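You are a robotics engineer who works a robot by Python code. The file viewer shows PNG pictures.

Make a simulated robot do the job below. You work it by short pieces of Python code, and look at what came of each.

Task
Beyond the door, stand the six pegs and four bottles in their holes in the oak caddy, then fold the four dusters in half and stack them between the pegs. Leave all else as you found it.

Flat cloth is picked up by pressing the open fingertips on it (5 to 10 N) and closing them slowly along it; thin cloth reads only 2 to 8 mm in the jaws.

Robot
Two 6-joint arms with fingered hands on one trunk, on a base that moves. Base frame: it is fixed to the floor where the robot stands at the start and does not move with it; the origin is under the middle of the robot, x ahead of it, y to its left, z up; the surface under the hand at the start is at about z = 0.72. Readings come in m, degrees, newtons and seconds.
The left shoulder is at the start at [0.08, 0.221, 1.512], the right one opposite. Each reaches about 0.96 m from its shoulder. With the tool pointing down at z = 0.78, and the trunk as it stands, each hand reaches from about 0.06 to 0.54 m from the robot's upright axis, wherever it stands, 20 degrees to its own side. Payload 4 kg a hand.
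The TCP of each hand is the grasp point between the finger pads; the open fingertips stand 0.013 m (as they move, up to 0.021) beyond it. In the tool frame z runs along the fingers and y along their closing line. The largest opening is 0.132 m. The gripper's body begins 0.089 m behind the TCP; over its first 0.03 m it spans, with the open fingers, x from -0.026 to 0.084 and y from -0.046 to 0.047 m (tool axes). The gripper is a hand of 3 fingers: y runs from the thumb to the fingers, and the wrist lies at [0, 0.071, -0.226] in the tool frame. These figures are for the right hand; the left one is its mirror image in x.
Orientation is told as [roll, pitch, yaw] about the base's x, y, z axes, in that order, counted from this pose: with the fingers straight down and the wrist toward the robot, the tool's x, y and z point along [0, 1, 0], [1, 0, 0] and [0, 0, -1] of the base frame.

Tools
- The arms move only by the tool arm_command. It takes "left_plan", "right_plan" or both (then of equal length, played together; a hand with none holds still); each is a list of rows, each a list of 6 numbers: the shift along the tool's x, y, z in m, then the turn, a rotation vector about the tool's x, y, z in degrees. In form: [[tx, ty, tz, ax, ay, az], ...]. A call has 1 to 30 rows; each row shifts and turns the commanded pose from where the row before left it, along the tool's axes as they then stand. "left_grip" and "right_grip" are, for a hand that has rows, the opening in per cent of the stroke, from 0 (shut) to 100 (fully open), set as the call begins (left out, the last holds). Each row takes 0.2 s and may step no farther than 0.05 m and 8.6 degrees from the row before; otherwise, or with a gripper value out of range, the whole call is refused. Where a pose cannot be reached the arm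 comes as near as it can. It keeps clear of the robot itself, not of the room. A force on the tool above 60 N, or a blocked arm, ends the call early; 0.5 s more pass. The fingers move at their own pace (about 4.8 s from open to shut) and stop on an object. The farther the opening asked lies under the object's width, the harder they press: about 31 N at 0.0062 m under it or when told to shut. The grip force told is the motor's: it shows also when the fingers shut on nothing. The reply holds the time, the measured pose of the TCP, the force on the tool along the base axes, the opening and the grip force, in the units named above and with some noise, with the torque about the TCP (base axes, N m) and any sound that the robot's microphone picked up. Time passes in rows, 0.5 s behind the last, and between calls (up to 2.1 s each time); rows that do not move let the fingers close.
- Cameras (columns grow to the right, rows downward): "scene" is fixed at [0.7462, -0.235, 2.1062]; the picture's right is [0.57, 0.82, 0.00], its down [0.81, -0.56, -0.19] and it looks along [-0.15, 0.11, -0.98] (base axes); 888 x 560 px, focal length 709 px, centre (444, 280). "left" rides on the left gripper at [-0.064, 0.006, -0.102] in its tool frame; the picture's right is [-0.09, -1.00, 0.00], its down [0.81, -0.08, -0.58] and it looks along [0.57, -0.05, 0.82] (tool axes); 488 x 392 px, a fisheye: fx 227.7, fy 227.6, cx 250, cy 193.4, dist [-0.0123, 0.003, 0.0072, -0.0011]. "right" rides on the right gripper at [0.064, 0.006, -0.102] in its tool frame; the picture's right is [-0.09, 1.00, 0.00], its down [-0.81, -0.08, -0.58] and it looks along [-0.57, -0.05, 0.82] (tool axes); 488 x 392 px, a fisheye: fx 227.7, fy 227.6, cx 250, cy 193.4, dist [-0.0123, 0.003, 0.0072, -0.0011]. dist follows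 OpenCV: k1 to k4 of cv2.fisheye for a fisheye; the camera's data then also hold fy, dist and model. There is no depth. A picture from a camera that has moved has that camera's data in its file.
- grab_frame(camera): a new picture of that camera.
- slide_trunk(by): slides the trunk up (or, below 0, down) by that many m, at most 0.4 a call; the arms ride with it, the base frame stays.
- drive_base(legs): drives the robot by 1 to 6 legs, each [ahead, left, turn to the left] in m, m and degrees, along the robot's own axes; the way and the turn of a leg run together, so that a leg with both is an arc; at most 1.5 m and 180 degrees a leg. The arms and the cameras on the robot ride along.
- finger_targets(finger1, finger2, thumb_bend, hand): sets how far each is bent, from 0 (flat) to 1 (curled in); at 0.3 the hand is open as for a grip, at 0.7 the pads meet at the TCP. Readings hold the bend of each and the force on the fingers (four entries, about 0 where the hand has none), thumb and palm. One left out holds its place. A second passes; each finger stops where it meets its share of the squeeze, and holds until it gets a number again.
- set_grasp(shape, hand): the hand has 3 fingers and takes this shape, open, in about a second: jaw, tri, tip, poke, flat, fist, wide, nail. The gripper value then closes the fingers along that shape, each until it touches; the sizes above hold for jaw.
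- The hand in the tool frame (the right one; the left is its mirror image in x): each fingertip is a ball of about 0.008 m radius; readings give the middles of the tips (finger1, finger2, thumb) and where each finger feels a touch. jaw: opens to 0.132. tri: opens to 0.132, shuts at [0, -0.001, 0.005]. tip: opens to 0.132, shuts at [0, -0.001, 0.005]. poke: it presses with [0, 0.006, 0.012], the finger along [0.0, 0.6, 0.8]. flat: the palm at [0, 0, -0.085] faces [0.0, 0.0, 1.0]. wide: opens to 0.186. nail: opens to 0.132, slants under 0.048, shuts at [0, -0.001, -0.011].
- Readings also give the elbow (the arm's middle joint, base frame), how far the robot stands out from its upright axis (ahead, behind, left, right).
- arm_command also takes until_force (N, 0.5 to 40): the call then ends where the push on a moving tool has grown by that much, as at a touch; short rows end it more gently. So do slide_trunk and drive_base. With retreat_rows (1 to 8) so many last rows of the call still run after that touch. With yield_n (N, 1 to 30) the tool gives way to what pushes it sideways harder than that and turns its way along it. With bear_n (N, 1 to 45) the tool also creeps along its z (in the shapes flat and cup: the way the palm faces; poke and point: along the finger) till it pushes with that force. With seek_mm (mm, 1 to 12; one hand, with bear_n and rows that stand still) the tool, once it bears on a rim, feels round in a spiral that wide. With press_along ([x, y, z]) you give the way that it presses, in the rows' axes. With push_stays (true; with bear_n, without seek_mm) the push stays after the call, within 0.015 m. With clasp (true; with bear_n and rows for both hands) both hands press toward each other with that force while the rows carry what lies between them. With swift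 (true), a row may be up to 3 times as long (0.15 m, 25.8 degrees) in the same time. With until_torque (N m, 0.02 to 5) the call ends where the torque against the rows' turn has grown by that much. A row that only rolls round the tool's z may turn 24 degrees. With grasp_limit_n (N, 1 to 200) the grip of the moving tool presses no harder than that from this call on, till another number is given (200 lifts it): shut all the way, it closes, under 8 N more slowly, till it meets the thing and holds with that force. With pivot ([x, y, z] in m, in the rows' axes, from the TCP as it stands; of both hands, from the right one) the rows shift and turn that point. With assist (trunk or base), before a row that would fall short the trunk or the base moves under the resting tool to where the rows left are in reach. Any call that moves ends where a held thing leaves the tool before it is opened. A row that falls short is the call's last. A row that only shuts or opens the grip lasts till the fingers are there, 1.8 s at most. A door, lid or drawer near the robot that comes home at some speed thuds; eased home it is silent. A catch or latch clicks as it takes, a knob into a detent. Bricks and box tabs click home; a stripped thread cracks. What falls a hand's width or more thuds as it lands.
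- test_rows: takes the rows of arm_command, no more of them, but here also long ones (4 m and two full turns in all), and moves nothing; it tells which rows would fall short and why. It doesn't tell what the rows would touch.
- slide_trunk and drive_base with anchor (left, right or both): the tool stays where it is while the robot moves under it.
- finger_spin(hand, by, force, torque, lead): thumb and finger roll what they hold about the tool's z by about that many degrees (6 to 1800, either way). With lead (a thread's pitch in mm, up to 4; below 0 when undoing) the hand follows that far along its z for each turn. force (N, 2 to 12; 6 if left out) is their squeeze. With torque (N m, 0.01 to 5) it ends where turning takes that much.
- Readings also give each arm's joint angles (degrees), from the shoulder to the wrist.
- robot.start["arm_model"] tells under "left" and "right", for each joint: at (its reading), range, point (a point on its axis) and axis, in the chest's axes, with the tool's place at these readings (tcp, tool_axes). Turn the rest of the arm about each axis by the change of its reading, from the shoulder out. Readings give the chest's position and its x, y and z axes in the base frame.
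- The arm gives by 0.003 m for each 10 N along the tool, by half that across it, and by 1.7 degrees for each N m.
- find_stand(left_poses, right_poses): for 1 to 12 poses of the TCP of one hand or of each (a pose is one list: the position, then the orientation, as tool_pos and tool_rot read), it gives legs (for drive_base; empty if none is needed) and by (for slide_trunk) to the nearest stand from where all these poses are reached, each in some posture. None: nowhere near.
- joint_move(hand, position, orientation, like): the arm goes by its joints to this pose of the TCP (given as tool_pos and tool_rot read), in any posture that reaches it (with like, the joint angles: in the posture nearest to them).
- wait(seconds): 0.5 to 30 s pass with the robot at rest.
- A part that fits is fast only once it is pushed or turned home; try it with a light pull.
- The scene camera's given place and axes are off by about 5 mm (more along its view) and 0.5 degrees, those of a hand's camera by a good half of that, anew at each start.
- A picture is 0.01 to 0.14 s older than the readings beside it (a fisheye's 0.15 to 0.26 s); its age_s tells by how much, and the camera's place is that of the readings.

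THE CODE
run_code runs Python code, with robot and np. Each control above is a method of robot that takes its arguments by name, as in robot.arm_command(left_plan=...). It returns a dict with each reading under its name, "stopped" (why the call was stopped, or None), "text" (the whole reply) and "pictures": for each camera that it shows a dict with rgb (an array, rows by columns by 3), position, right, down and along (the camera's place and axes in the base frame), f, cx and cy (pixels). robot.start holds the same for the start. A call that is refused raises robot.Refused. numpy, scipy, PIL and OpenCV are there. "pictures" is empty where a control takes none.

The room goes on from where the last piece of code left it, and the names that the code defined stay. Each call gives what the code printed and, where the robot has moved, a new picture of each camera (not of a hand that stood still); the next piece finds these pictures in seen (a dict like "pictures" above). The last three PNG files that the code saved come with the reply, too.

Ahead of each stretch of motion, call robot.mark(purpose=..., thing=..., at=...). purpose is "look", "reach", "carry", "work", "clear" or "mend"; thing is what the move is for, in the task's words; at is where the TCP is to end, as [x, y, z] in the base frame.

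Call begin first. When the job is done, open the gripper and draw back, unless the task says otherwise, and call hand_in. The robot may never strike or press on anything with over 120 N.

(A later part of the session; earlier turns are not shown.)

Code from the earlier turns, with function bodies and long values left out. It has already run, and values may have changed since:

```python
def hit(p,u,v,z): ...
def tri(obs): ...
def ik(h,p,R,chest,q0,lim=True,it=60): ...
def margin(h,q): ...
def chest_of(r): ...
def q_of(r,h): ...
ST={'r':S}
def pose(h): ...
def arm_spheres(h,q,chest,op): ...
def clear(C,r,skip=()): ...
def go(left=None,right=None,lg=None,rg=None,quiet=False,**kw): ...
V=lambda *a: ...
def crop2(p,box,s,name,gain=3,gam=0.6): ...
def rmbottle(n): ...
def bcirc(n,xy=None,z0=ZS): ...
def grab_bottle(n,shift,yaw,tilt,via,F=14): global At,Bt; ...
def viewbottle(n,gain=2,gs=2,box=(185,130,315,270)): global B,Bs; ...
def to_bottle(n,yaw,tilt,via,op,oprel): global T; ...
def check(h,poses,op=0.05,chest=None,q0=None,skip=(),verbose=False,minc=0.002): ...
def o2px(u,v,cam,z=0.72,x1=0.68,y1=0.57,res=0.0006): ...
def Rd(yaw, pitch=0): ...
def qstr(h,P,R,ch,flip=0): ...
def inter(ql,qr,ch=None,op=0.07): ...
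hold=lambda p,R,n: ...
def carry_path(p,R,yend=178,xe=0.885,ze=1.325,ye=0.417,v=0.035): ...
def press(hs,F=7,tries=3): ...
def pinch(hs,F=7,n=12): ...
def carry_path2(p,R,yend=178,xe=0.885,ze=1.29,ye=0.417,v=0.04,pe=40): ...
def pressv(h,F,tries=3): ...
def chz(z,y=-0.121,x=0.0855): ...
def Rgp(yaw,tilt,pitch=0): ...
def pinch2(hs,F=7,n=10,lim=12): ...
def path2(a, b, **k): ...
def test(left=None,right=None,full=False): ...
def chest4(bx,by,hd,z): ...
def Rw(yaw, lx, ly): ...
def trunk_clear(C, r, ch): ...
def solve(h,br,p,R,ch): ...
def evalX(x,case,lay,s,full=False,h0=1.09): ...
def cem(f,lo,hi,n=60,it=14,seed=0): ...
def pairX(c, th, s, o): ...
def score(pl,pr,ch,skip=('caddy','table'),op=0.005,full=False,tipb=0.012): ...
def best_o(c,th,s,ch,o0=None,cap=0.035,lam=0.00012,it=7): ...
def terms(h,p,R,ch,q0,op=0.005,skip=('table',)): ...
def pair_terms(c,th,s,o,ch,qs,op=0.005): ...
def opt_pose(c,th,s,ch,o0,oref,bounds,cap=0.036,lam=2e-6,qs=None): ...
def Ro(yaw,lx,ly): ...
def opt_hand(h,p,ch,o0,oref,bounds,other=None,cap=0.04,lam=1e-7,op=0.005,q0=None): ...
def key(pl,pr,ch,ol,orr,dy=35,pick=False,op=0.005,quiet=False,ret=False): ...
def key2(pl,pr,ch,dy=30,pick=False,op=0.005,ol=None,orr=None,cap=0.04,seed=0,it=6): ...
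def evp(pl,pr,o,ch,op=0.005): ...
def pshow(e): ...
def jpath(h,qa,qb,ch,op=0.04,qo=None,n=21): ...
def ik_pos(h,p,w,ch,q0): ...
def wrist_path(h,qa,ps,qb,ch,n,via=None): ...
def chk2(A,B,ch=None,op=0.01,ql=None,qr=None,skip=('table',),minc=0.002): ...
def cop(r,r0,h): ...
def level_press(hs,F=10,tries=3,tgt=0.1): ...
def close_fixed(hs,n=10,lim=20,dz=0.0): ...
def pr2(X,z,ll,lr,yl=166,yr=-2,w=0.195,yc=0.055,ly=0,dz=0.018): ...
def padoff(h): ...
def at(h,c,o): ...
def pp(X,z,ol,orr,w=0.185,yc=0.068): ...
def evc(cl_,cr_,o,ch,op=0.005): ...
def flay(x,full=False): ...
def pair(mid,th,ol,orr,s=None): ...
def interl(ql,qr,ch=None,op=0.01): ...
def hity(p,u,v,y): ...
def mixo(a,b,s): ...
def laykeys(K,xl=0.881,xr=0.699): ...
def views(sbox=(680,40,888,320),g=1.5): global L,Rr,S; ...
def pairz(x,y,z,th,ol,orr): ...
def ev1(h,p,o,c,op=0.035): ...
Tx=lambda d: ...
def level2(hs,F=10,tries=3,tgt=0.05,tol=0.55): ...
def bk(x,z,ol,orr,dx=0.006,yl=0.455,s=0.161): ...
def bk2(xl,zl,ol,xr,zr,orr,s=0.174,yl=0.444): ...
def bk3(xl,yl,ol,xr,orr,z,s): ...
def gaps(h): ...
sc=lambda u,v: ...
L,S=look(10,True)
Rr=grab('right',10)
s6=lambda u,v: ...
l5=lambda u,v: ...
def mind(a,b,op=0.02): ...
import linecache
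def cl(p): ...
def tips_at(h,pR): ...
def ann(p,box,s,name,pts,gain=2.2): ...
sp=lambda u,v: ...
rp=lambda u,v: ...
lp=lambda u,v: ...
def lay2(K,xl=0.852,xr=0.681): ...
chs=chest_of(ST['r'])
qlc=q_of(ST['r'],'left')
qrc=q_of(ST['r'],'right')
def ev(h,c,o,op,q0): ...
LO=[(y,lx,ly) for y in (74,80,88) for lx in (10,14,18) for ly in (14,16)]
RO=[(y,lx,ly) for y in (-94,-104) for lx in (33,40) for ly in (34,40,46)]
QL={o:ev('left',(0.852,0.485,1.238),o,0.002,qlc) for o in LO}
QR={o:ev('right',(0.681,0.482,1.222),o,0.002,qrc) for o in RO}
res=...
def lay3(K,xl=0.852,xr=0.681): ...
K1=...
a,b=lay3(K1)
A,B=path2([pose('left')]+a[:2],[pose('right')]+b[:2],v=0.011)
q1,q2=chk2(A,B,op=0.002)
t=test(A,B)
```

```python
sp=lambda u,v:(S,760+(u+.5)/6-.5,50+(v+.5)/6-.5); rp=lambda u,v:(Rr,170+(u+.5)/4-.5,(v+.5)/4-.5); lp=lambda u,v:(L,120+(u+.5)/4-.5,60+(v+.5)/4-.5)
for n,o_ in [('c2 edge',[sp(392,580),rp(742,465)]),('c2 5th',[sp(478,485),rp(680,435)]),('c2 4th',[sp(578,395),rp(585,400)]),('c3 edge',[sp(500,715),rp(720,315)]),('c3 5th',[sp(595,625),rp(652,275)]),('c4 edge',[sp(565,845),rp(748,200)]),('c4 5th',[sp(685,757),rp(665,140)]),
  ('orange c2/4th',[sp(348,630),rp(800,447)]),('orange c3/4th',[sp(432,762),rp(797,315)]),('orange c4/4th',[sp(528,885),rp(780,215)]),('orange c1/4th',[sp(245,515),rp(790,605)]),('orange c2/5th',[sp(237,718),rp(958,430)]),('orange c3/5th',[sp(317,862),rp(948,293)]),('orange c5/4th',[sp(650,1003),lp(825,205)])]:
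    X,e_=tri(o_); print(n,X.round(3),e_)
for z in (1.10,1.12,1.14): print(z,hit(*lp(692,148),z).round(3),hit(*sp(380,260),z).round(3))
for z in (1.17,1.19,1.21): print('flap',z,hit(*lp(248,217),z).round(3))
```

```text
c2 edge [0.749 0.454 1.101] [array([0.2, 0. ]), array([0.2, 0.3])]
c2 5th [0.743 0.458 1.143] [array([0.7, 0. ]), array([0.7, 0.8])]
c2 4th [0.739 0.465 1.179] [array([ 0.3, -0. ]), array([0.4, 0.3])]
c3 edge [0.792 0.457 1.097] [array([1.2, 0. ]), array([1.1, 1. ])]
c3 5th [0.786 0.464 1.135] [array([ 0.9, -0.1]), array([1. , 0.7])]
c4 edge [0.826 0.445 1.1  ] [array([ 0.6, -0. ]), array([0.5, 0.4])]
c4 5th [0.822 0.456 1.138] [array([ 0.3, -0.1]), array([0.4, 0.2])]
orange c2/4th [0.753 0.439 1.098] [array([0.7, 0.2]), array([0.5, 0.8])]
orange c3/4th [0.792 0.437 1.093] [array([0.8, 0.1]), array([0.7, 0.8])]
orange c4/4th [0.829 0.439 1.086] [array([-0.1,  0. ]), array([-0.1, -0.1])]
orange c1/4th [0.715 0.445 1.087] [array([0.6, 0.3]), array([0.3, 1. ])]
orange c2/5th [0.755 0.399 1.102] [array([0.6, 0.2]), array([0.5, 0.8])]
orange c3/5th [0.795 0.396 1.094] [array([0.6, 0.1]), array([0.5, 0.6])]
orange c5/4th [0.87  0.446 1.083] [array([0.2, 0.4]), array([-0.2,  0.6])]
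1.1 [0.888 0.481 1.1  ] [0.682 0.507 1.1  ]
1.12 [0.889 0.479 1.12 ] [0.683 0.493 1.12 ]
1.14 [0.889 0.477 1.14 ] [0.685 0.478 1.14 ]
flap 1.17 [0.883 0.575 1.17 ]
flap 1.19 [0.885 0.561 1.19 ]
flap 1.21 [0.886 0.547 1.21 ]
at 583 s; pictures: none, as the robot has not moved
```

```python
def lay4(K):
    a=[at('left',V(0.852+k[0],k[1],k[2]),k[3]) for k in K]; b=[at('right',V(0.681+k[0],k[4],k[5]),k[6]) for k in K]; return a,b
K1=[(0.008,0.496,1.236,(66,14,18),0.494,1.221,(-94,34,38)),(0.010,0.496,1.221,(62,16,18),0.494,1.208,(-94,34,38)),(0.008,0.468,1.209,(60,17,13),0.468,1.197,(-94,34,33)),(0.006,0.458,1.199,(60,18,12),0.458,1.188,(-94,34,31))]
a,b=lay4(K1); A,B=path2([pose('left')]+a,[pose('right')]+b,v=0.009,w=5)
q1,q2=chk2(A,B,op=0.002,minc=None); print(interl(q1,q2,op=0.002)); t=test(A,B)
K2=[K1[-1],(0.004,0.468,1.18,(60,19,13),0.468,1.174,(-94,34,31)),(0.002,0.455,1.165,(60,20,12),0.456,1.162,(-94,34,29)),(-0.002,0.425,1.145,(60,21,11),0.428,1.145,(-94,34,27)),(-0.004,0.39,1.113,(60,22,11),0.396,1.115,(-94,33,23))]
a,b=lay4(K2); A2,B2=path2(a,b,v=0.01)
qa,qb=chk2(A2,B2,op=0.002,minc=None,ql=q1[-1],qr=q2[-1]); print(interl(qa,qb,op=0.002))
chk2(A2[-1:],B2[-1:],op=0.03,minc=None,ql=qa[-1],qr=qb[-1]);
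```

```text
left: n=11 ik_err=0.0001 jmargin=10 maxjstep=5 clear=(0.013, 'wallL', 34, 0) qend=[   6.   61.   39.   22. -105.   56.]
right: n=11 ik_err=0.0001 jmargin=68 maxjstep=3 clear=(0.045, 'wallL', 19, 3) qend=[-37.  28.  79.  51. -43. 101.]
between arms 0.023
  trunk [np.float64(0.383), np.float64(0.187)] j6 -105.0 -43.0 j7 72.0 101.0 j4 33.0 74.0
[(0.024, 48, 25), (0.027, 48, 25), (0.029, 48, 25), (0.031, 48, 25), (0.032, 48, 25), (0.031, 48, 25), (0.03, 48, 25), (0.029, 48, 25), (0.027, 48, 25), (0.024, 48, 25), (0.023, 48, 25)]
every row is in reach
left fingertips at the last pose, as now bent (base frame): [[0.867, 0.45, 1.202], [0.85, 0.468, 1.199], [0.855, 0.453, 1.198]]
right fingertips at the last pose, as now bent (base frame): [[0.698, 0.452, 1.191], [0.677, 0.457, 1.179], [0.686, 0.463, 1.192]]
left: n=14 ik_err=0.0001 jmargin=10 maxjstep=1 clear=(0.009, 'hR1', 19, 13) qend=[  1.  51.  44.  23. -95.  57.]
right: n=14 ik_err=0.0001 jmargin=66 maxjstep=1 clear=(0.02, 'hR0', 4, 13) qend=[-34.  22.  81.  46. -45. 100.]
between arms 0.018
  trunk [np.float64(0.347), np.float64(0.162)] j6 -105.0 -45.0 j7 57.0 100.0 j4 40.0 76.0
[(0.022, 48, 25), (0.021, 48, 25), (0.02, 48, 25), (0.019, 48, 25), (0.018, 48, 25), (0.018, 48, 25), (0.018, 48, 25), (0.018, 48, 25), (0.019, 48, 25), (0.021, 48, 25), (0.022, 48, 25), (0.024, 48, 25), (0.026, 48, 25), (0.028, 48, 25)]
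left: n=1 ik_err=0.0000 jmargin=20 maxjstep=0 clear=(0.004, 'hR1', 19, 0) qend=[  1.  51.  44.  23. -95.  57.]
right: n=1 ik_err=0.0000 jmargin=66 maxjstep=0 clear=(0.015, 'hR0', 4, 0) qend=[-34.  22.  81.  46. -45. 100.]
between arms 0.028
  trunk [np.float64(0.347), np.float64(0.162)] j6 -95.0 -45.0 j7 57.0 100.0 j4 44.0 81.0
at 583 s; pictures: scene
```

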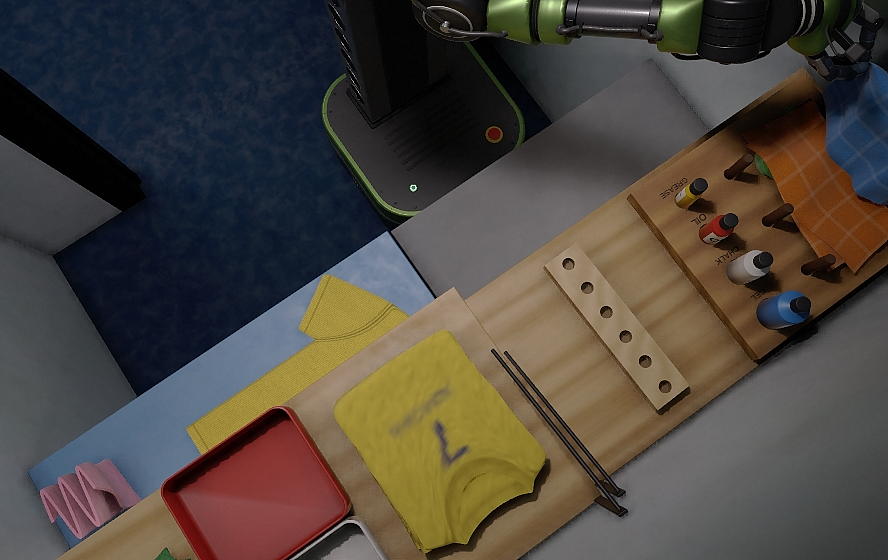

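```python
assert 'every row' in t
r=go(left=A,right=B)
print(gaps('left'),gaps('right'))
views(sbox=(720,20,888,260))
crop2(S,(760,50,888,240),6,'s.png',gain=1.9,gam=0.8)
crop2(L,(120,40,400,345),4,'l.png',gain=2.6,gam=0.7)
crop2(Rr,(170,0,420,220),4,'r.png',gain=2.4,gam=0.7)
print(L['position'],Rr['position'])
```

```text
t=586.0 stop=None
 left: p=[0.8562, 0.4565, 1.2034] rot=[-10.0, -19.2, 61.7] F=[-0.6, 0.7, 0.9] open=0.0 gf=19.9 q=[6.0, 60.0, 42.0, 23.0, -106.0, 56.0]
 right: p=[0.6847, 0.4557, 1.1913] rot=[35.3, 31.4, -83.7] F=[-0.4, 1.4, 0.7] open=0.0 gf=20.0 q=[-37.0, 28.0, 79.0, 50.0, -43.0, 101.0]
[0.013  0.0149] [0.0162 0.0162]
[0.87897669 0.41027381 1.31139355] [0.6863 0.3897 1.2908]
at 586 s; pictures: scene, right, left, s.png, l.png, r.png
```

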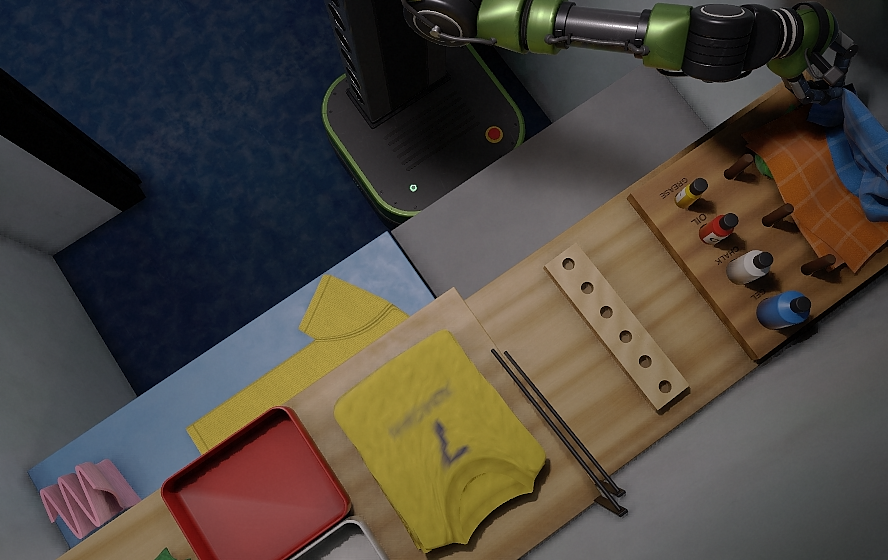

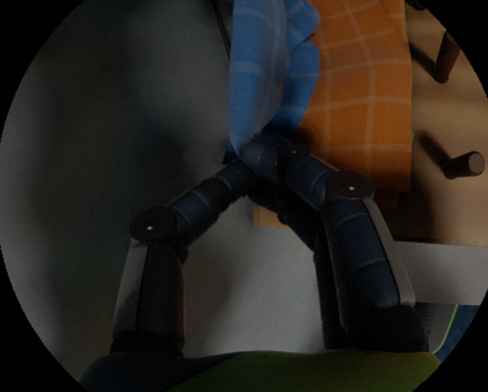

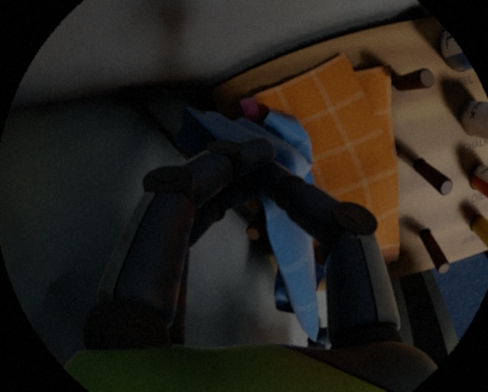

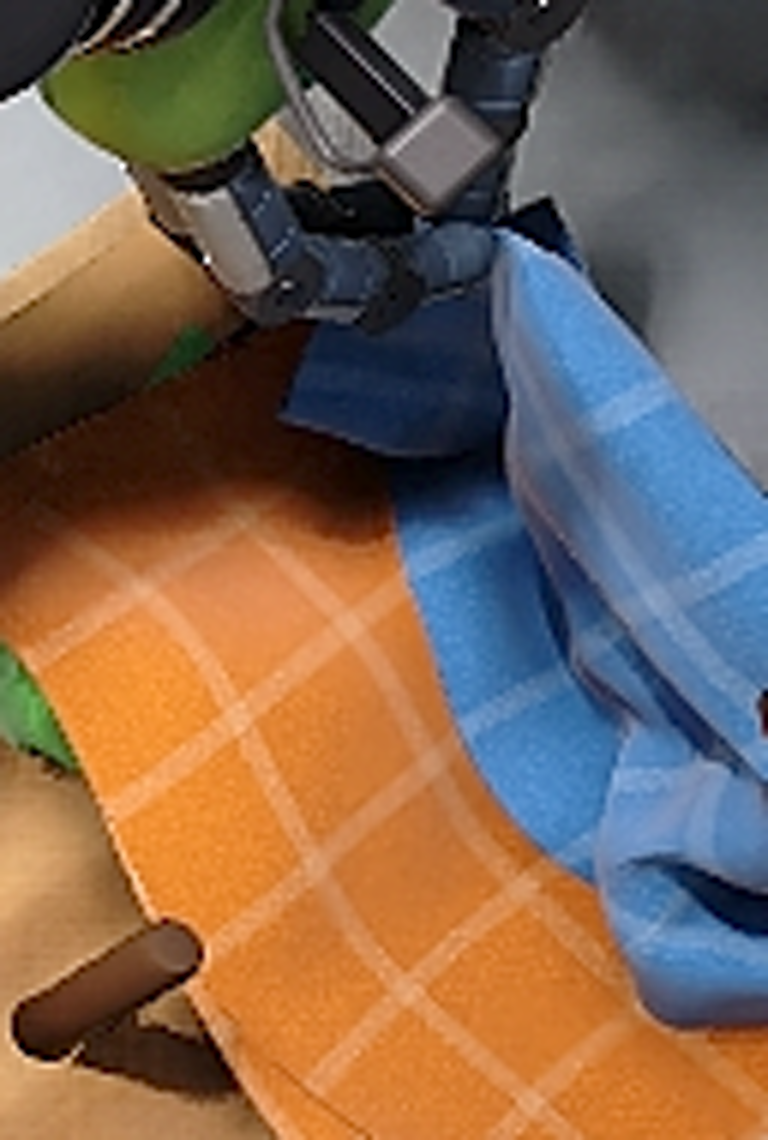

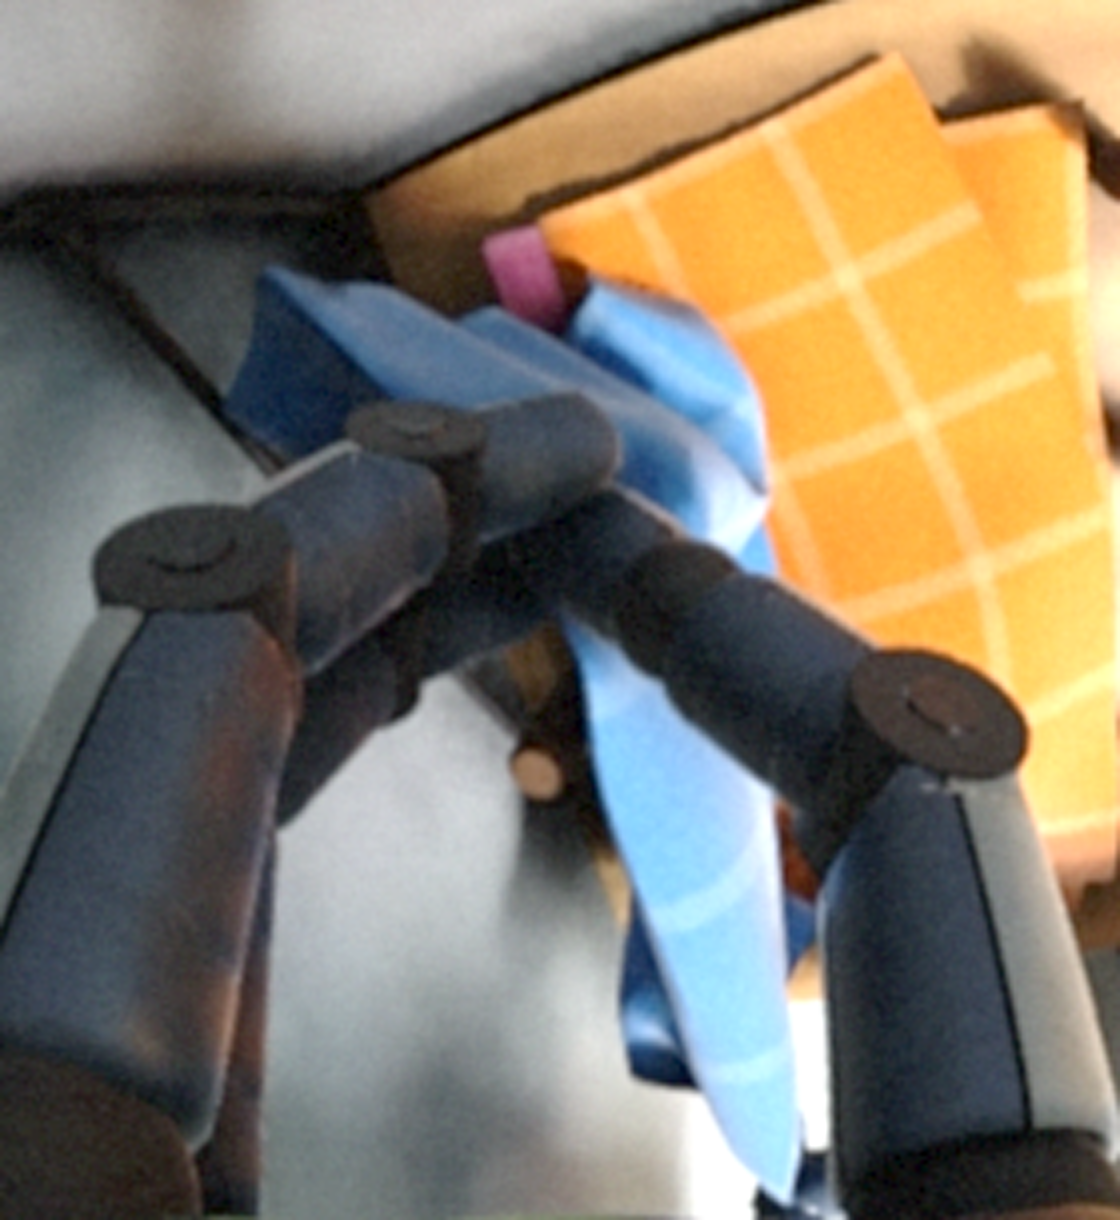

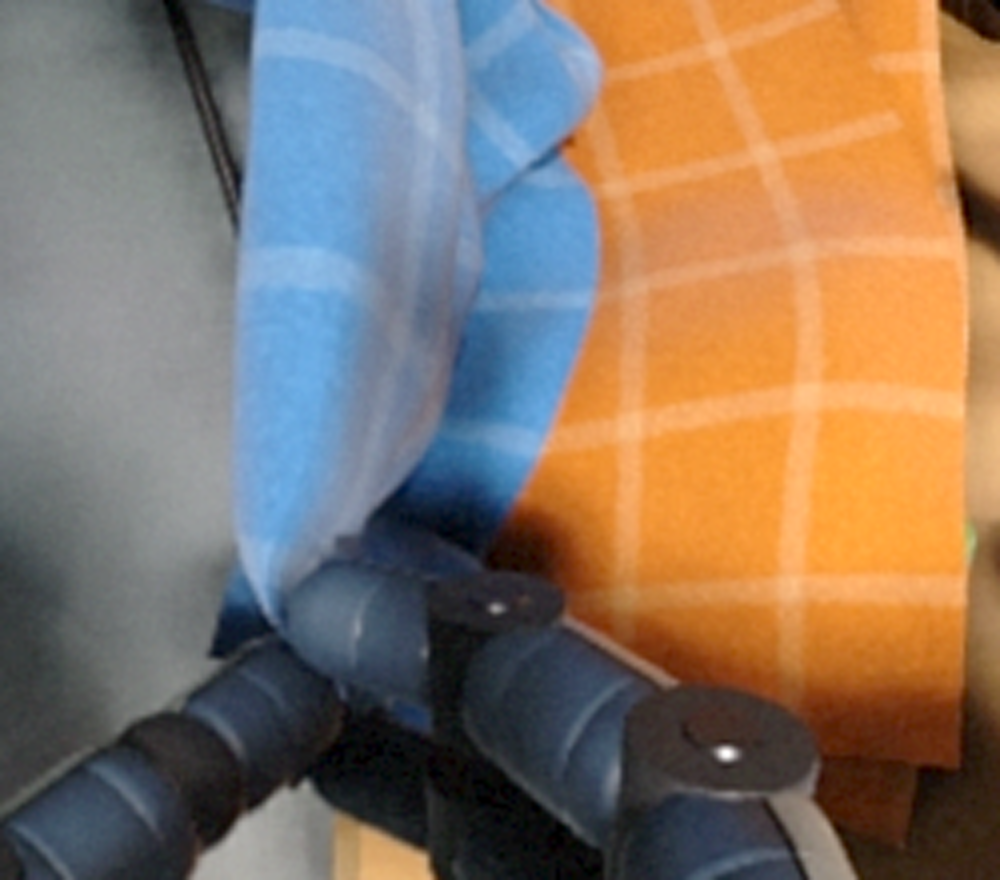

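```python
ks=sorted([k for k in linecache.cache if k.startswith('code')],key=lambda k:int(k[4:]))
def lay4(K):
    a=[at('left',V(0.852+k[0],k[1],k[2]),k[3]) for k in K]; b=[at('right',V(0.681+k[0],k[4],k[5]),k[6]) for k in K]; return a,b
K1=[(0.008,0.472,1.238,(60,16,14),0.472,1.223,(-94,34,34)),(0.010,0.503,1.242,(60,16,20),0.502,1.226,(-94,34,38)),(0.010,0.502,1.229,(60,16,20),0.502,1.214,(-94,34,38)),
    (0.008,0.462,1.222,(58,18,12),0.462,1.208,(-94,34,33)),(0.006,0.432,1.211,(56,19,9),0.434,1.197,(-94,34,30)),(0.005,0.422,1.198,(56,19,8),0.425,1.186,(-94,34,28))]
a,b=lay4(K1); A,B=path2([pose('left')]+a,[pose('right')]+b,v=0.0085,w=5,blend=0.4)
q1,q2=chk2(A,B,op=0.002,minc=0.008); il=interl(q1,q2,op=0.002); print(min(il),len(A)); t=test(A,B)
assert 'every row' in t and min(il)[0]>0.012
robot.mark(purpose='mend',thing='blue duster',at=[0.857,0.422,1.198])
r=go(left=A,right=B)
print(gaps('left'),gaps('right'))
views(sbox=(720,20,888,260))
crop2(S,(750,60,888,260),6,'s.png',gain=1.9,gam=0.8)
crop2(L,(120,40,400,345),4,'l.png',gain=2.6,gam=0.7)
crop2(Rr,(150,0,420,220),4,'r.png',gain=2.4,gam=0.7)
```

```text
left: n=22 ik_err=0.0001 jmargin=7 maxjstep=2 clear=(0.018, 'wallL', 3, 9) qend=[   4.   61.   41.   25. -106.   54.]
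right: n=22 ik_err=0.0001 jmargin=63 maxjstep=2 clear=(0.037, 'wallL', 19, 9) qend=[-35.  26.  84.  47. -47. 104.]
between arms 0.021
  trunk [np.float64(0.379), np.float64(0.18)] j6 -108.0 -47.0 j7 57.0 104.0 j4 33.0 73.0
(0.021, 48, 25) 22
every row is in reach
left fingertips at the last pose, as now bent (base frame): [[0.866, 0.415, 1.201], [0.85, 0.433, 1.197], [0.854, 0.418, 1.198]]
right fingertips at the last pose, as now bent (base frame): [[0.696, 0.418, 1.189], [0.676, 0.423, 1.177], [0.685, 0.43, 1.189]]
t=592.3 stop=None
 left: p=[0.8565, 0.4216, 1.2027] rot=[-11.8, -17.3, 57.8] F=[-1.3, -0.3, 1.5] open=0.0 gf=19.9 q=[4.0, 60.0, 43.0, 25.0, -107.0, 54.0]
 right: p=[0.6834, 0.4217, 1.1889] rot=[35.1, 28.5, -84.6] F=[-0.2, 1.5, 1.0] open=0.0 gf=20.2 q=[-35.0, 26.0, 85.0, 46.0, -48.0, 104.0]
[0.013  0.0149] [0.0162 0.0162]
at 592 s; pictures: scene, right, left, s.png, l.png, r.png
```

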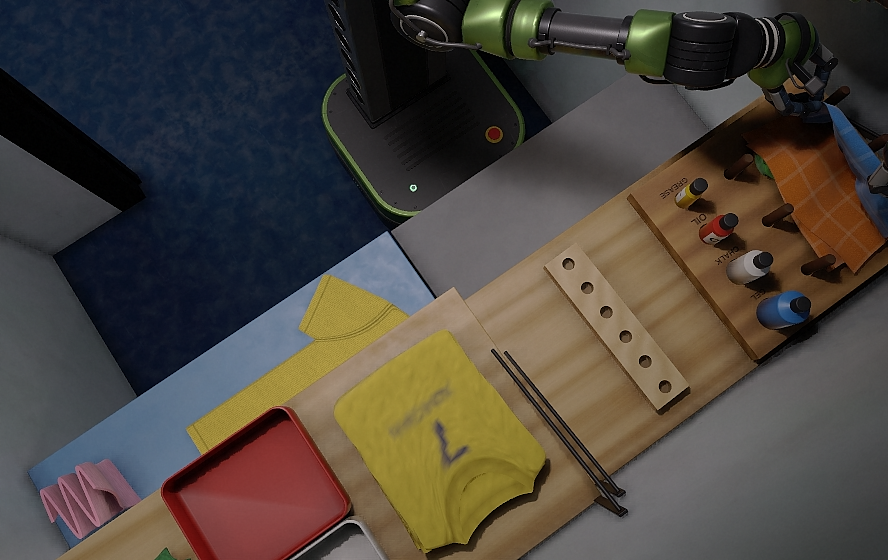

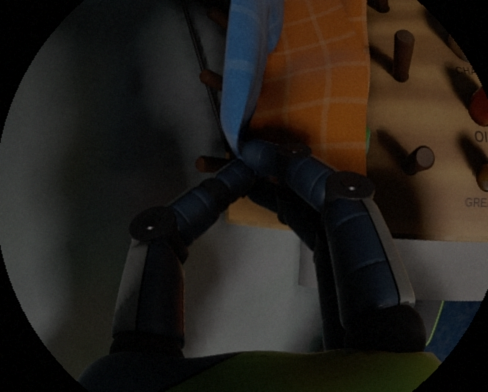

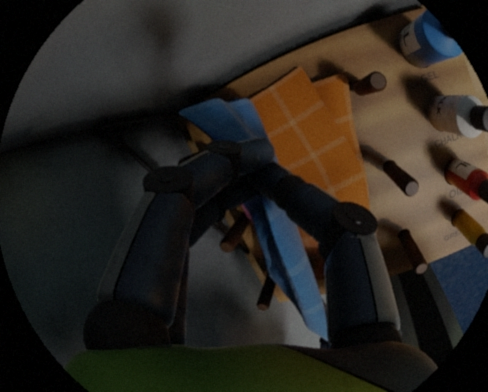

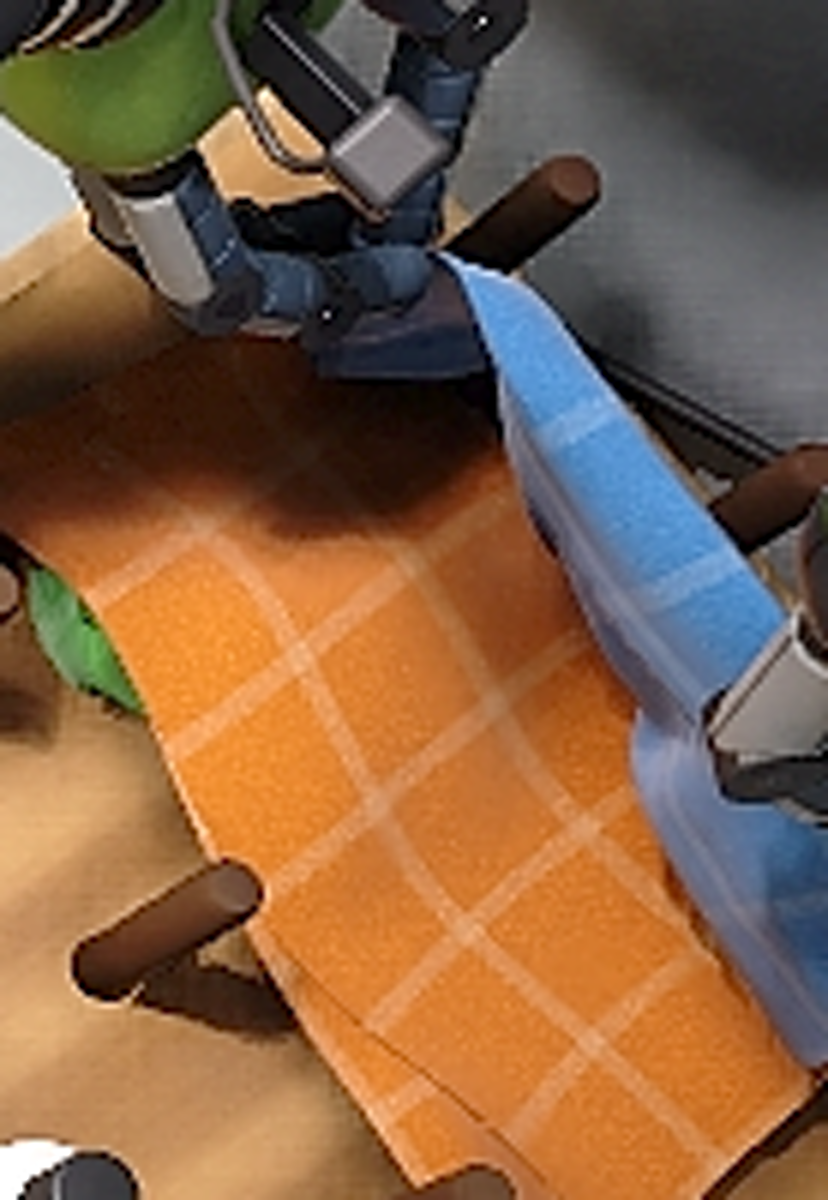

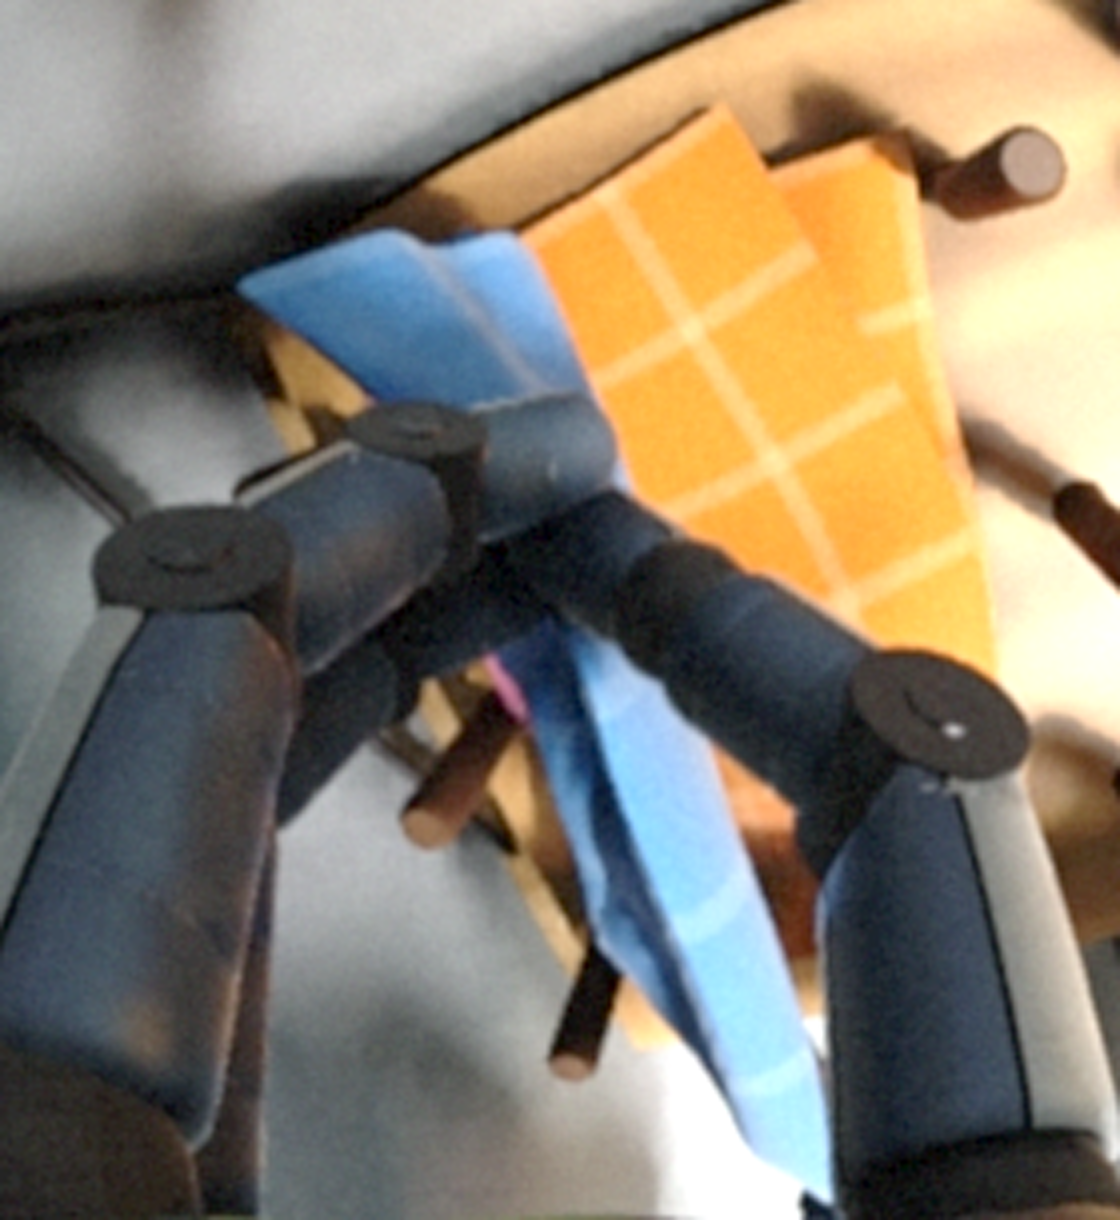

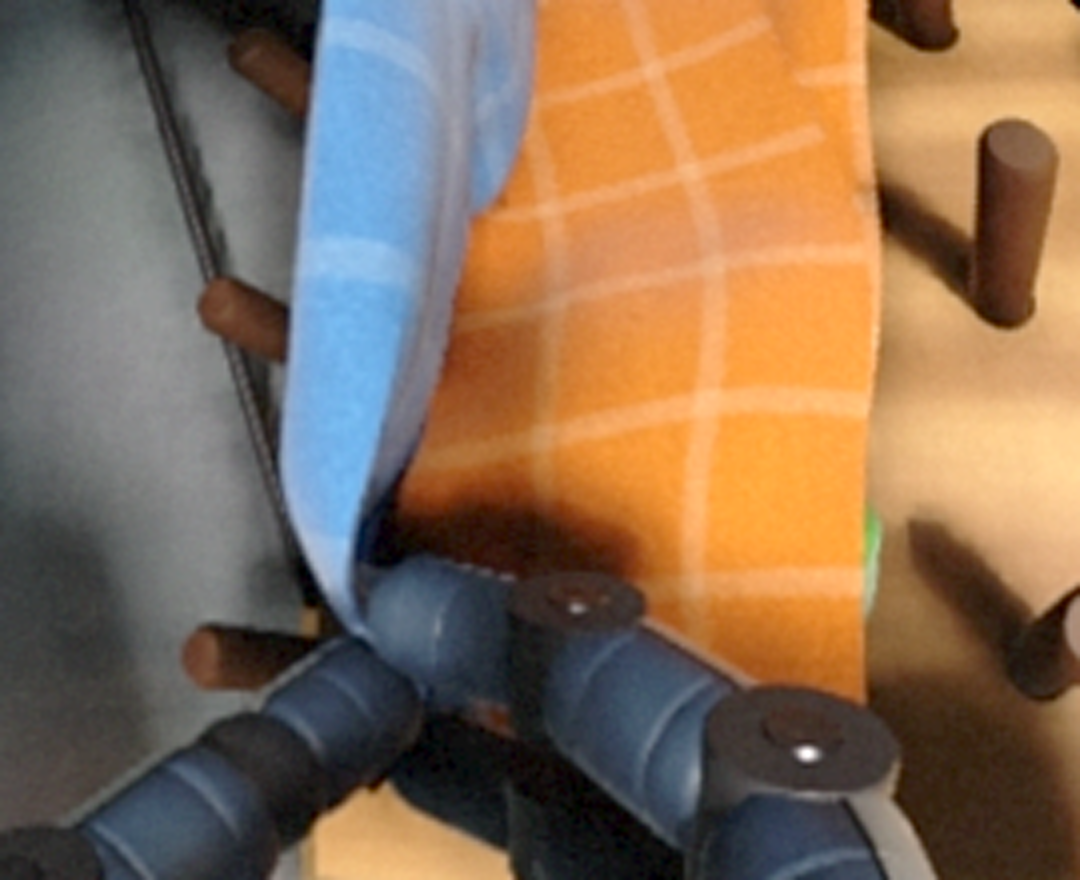

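```python
sp=lambda u,v:(S,750+(u+.5)/6-.5,60+(v+.5)/6-.5); rp=lambda u,v:(Rr,150+(u+.5)/4-.5,(v+.5)/4-.5); lp=lambda u,v:(L,120+(u+.5)/4-.5,40+(v+.5)/4-.5)
for n,o_ in [('near corner',sp(320,378)),('near fold',sp(490,375)),('L edge a',lp(530,720)),('L edge b',lp(600,935)),('L edge c',lp(745,1140)),('flap tip',lp(238,288)),('far bulge',lp(520,235))]:
    print(n,[hit(*o_,z).round(3).tolist() for z in (1.09,1.11,1.13,1.16,1.19)])
print(tri([sp(805,1062),lp(520,235)]))
crop2(L,(220,170,350,350),6,'l.png',gain=3.5,gam=0.6)
crop2(S,(780,80,860,150),12,'s.png',gain=3.5,gam=0.6)
crop2(Rr,(200,110,320,220),8,'r.png',gain=4,gam=0.6)
```

```text
near corner [[0.701, 0.459, 1.09], [0.702, 0.445, 1.11], [0.703, 0.431, 1.13], [0.704, 0.411, 1.16], [0.705, 0.39, 1.19]]
near fold [[0.725, 0.494, 1.09], [0.725, 0.48, 1.11], [0.726, 0.465, 1.13], [0.726, 0.444, 1.16], [0.727, 0.422, 1.19]]
L edge a [[0.791, 0.49, 1.09], [0.799, 0.48, 1.11], [0.806, 0.47, 1.13], [0.817, 0.455, 1.16], [0.829, 0.44, 1.19]]
L edge b [[0.711, 0.503, 1.09], [0.726, 0.491, 1.11], [0.741, 0.48, 1.13], [0.763, 0.464, 1.16], [0.785, 0.447, 1.19]]
L edge c [[0.594, 0.49, 1.09], [0.619, 0.48, 1.11], [0.645, 0.47, 1.13], [0.682, 0.455, 1.16], [0.72, 0.44, 1.19]]
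flap tip [[0.94, 0.512, 1.09], [0.934, 0.5, 1.11], [0.928, 0.488, 1.13], [0.919, 0.47, 1.16], [0.91, 0.452, 1.19]]
far bulge [[0.912, 0.432, 1.09], [0.909, 0.428, 1.11], [0.905, 0.423, 1.13], [0.9, 0.415, 1.16], [0.895, 0.408, 1.19]]
(array([0.90516463, 0.42731277, 1.11029498]), [array([1.8, 1.7]), array([1.8, 3.2])])
at 592 s; pictures: l.png, s.png, r.png
```

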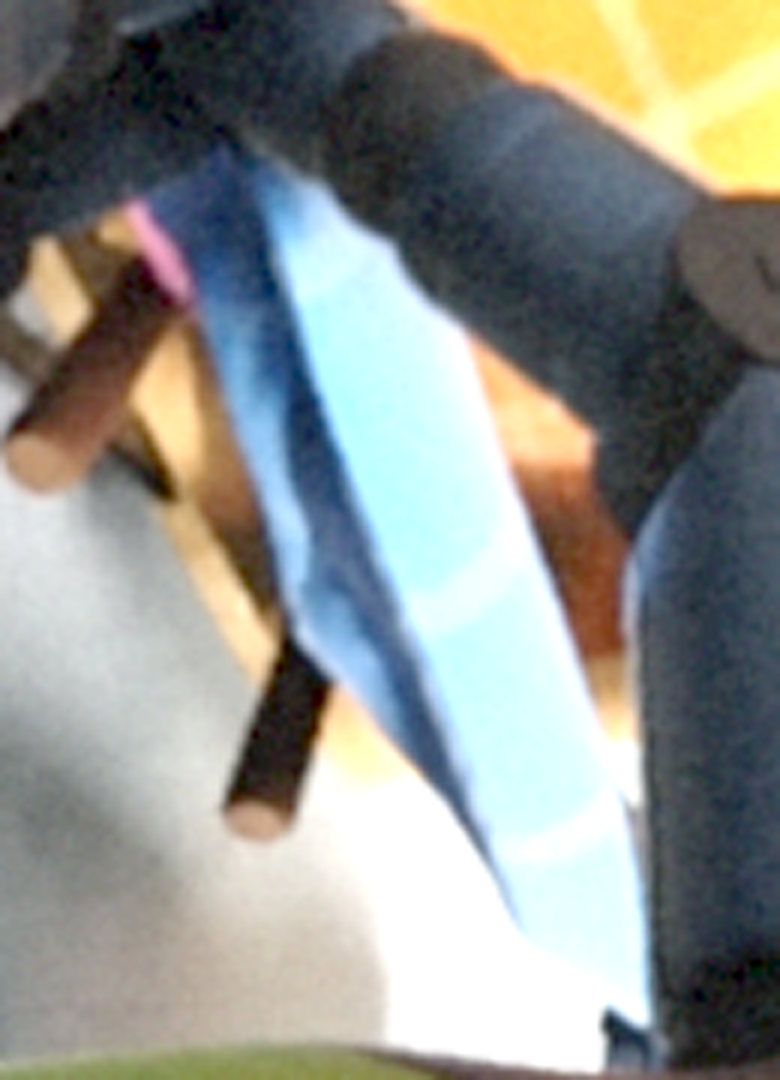

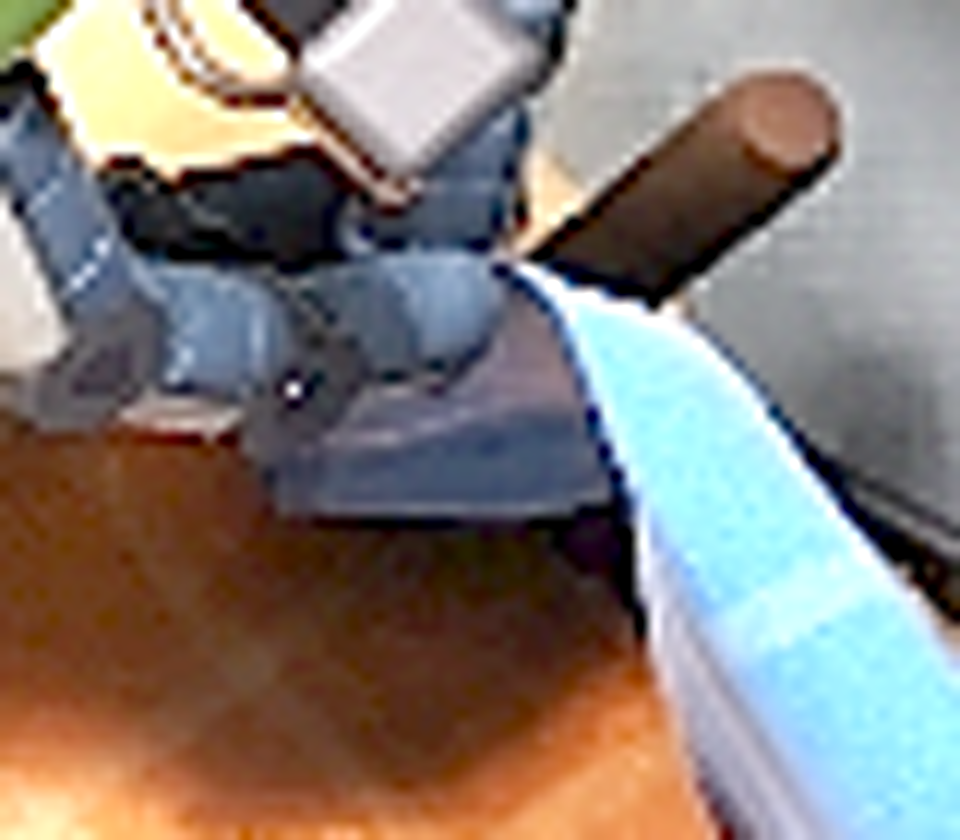

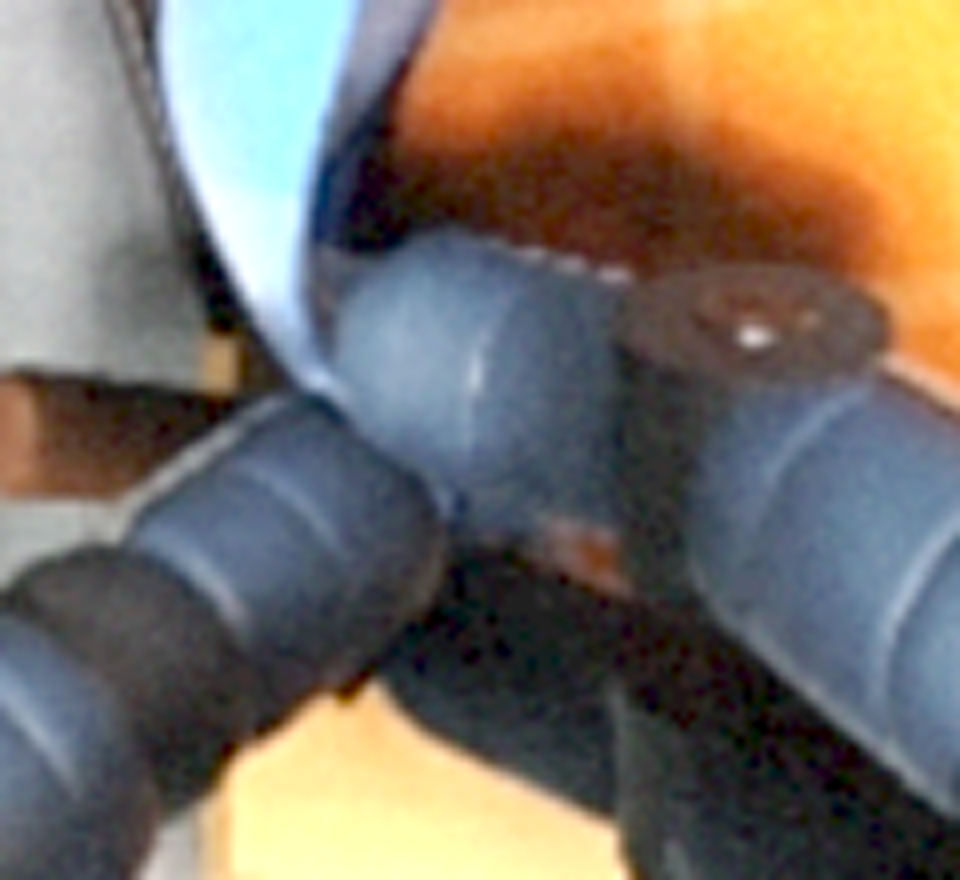

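```python
def lay5(K):
    a=[at('left',V(*k[0]),k[1]) for k in K]; b=[at('right',V(*k[2]),k[3]) for k in K]; return a,b
K2=[((0.856,0.430,1.190),(56,19,8),(0.684,0.440,1.180),(-94,34,29)),
    ((0.854,0.455,1.190),(56,19,11),(0.682,0.478,1.179),(-94,34,32)),
    ((0.853,0.455,1.178),(56,19,11),(0.681,0.476,1.165),(-94,34,31)),
    ((0.852,0.443,1.166),(56,20,10),(0.680,0.458,1.156),(-94,34,29))]
a,b=lay5(K2); A,B=path2([pose('left')]+a,[pose('right')]+b,v=0.008,w=5,blend=0.4)
q1,q2=chk2(A,B,op=0.002,minc=0.008); il=interl(q1,q2,op=0.002); print(min(il),len(A)); t=test(A,B)
assert 'every row' in t and min(il)[0]>0.012
robot.mark(purpose='carry',thing='blue duster',at=[0.85,0.395,1.116])
r=go(left=A,right=B)
print(gaps('left'),gaps('right'))
views(sbox=(720,20,888,260))
crop2(S,(750,60,888,260),6,'s.png',gain=2.4,gam=0.7)
crop2(L,(120,40,400,345),4,'l.png',gain=2.8,gam=0.7)
crop2(Rr,(150,0,420,220),4,'r.png',gain=2.8,gam=0.7)
```

```text
left: n=13 ik_err=0.0000 jmargin=9 maxjstep=2 clear=(0.033, 'wallL', 34, 7) qend=[   5.   57.   42.   23. -104.   52.]
right: n=13 ik_err=0.0001 jmargin=63 maxjstep=1 clear=(0.032, 'hL0', 23, 9) qend=[-38.  27.  77.  50. -41.  99.]
between arms 0.019
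  trunk [np.float64(0.371), np.float64(0.179)] j6 -106.0 -47.0 j7 54.0 103.0 j4 40.0 75.0
(0.019, 48, 25) 13
every row is in reach
left fingertips at the last pose, as now bent (base frame): [[0.86, 0.436, 1.169], [0.844, 0.455, 1.165], [0.849, 0.44, 1.165]]
right fingertips at the last pose, as now bent (base frame): [[0.69, 0.452, 1.159], [0.67, 0.457, 1.147], [0.679, 0.464, 1.16]]
t=596.2 stop=None
 left: p=[0.8499, 0.4433, 1.1703] rot=[-11.2, -19.3, 57.6] F=[-0.4, 0.4, 1.0] open=0.0 gf=19.5 q=[6.0, 57.0, 44.0, 23.0, -105.0, 52.0]
 right: p=[0.677, 0.4556, 1.1599] rot=[35.2, 29.7, -84.6] F=[0.5, 0.9, 0.6] open=0.0 gf=20.5 q=[-38.0, 27.0, 77.0, 50.0, -40.0, 100.0]
[0.013  0.0149] [0.0162 0.0162]
at 596 s; pictures: scene, right, left, s.png, l.png, r.png
```

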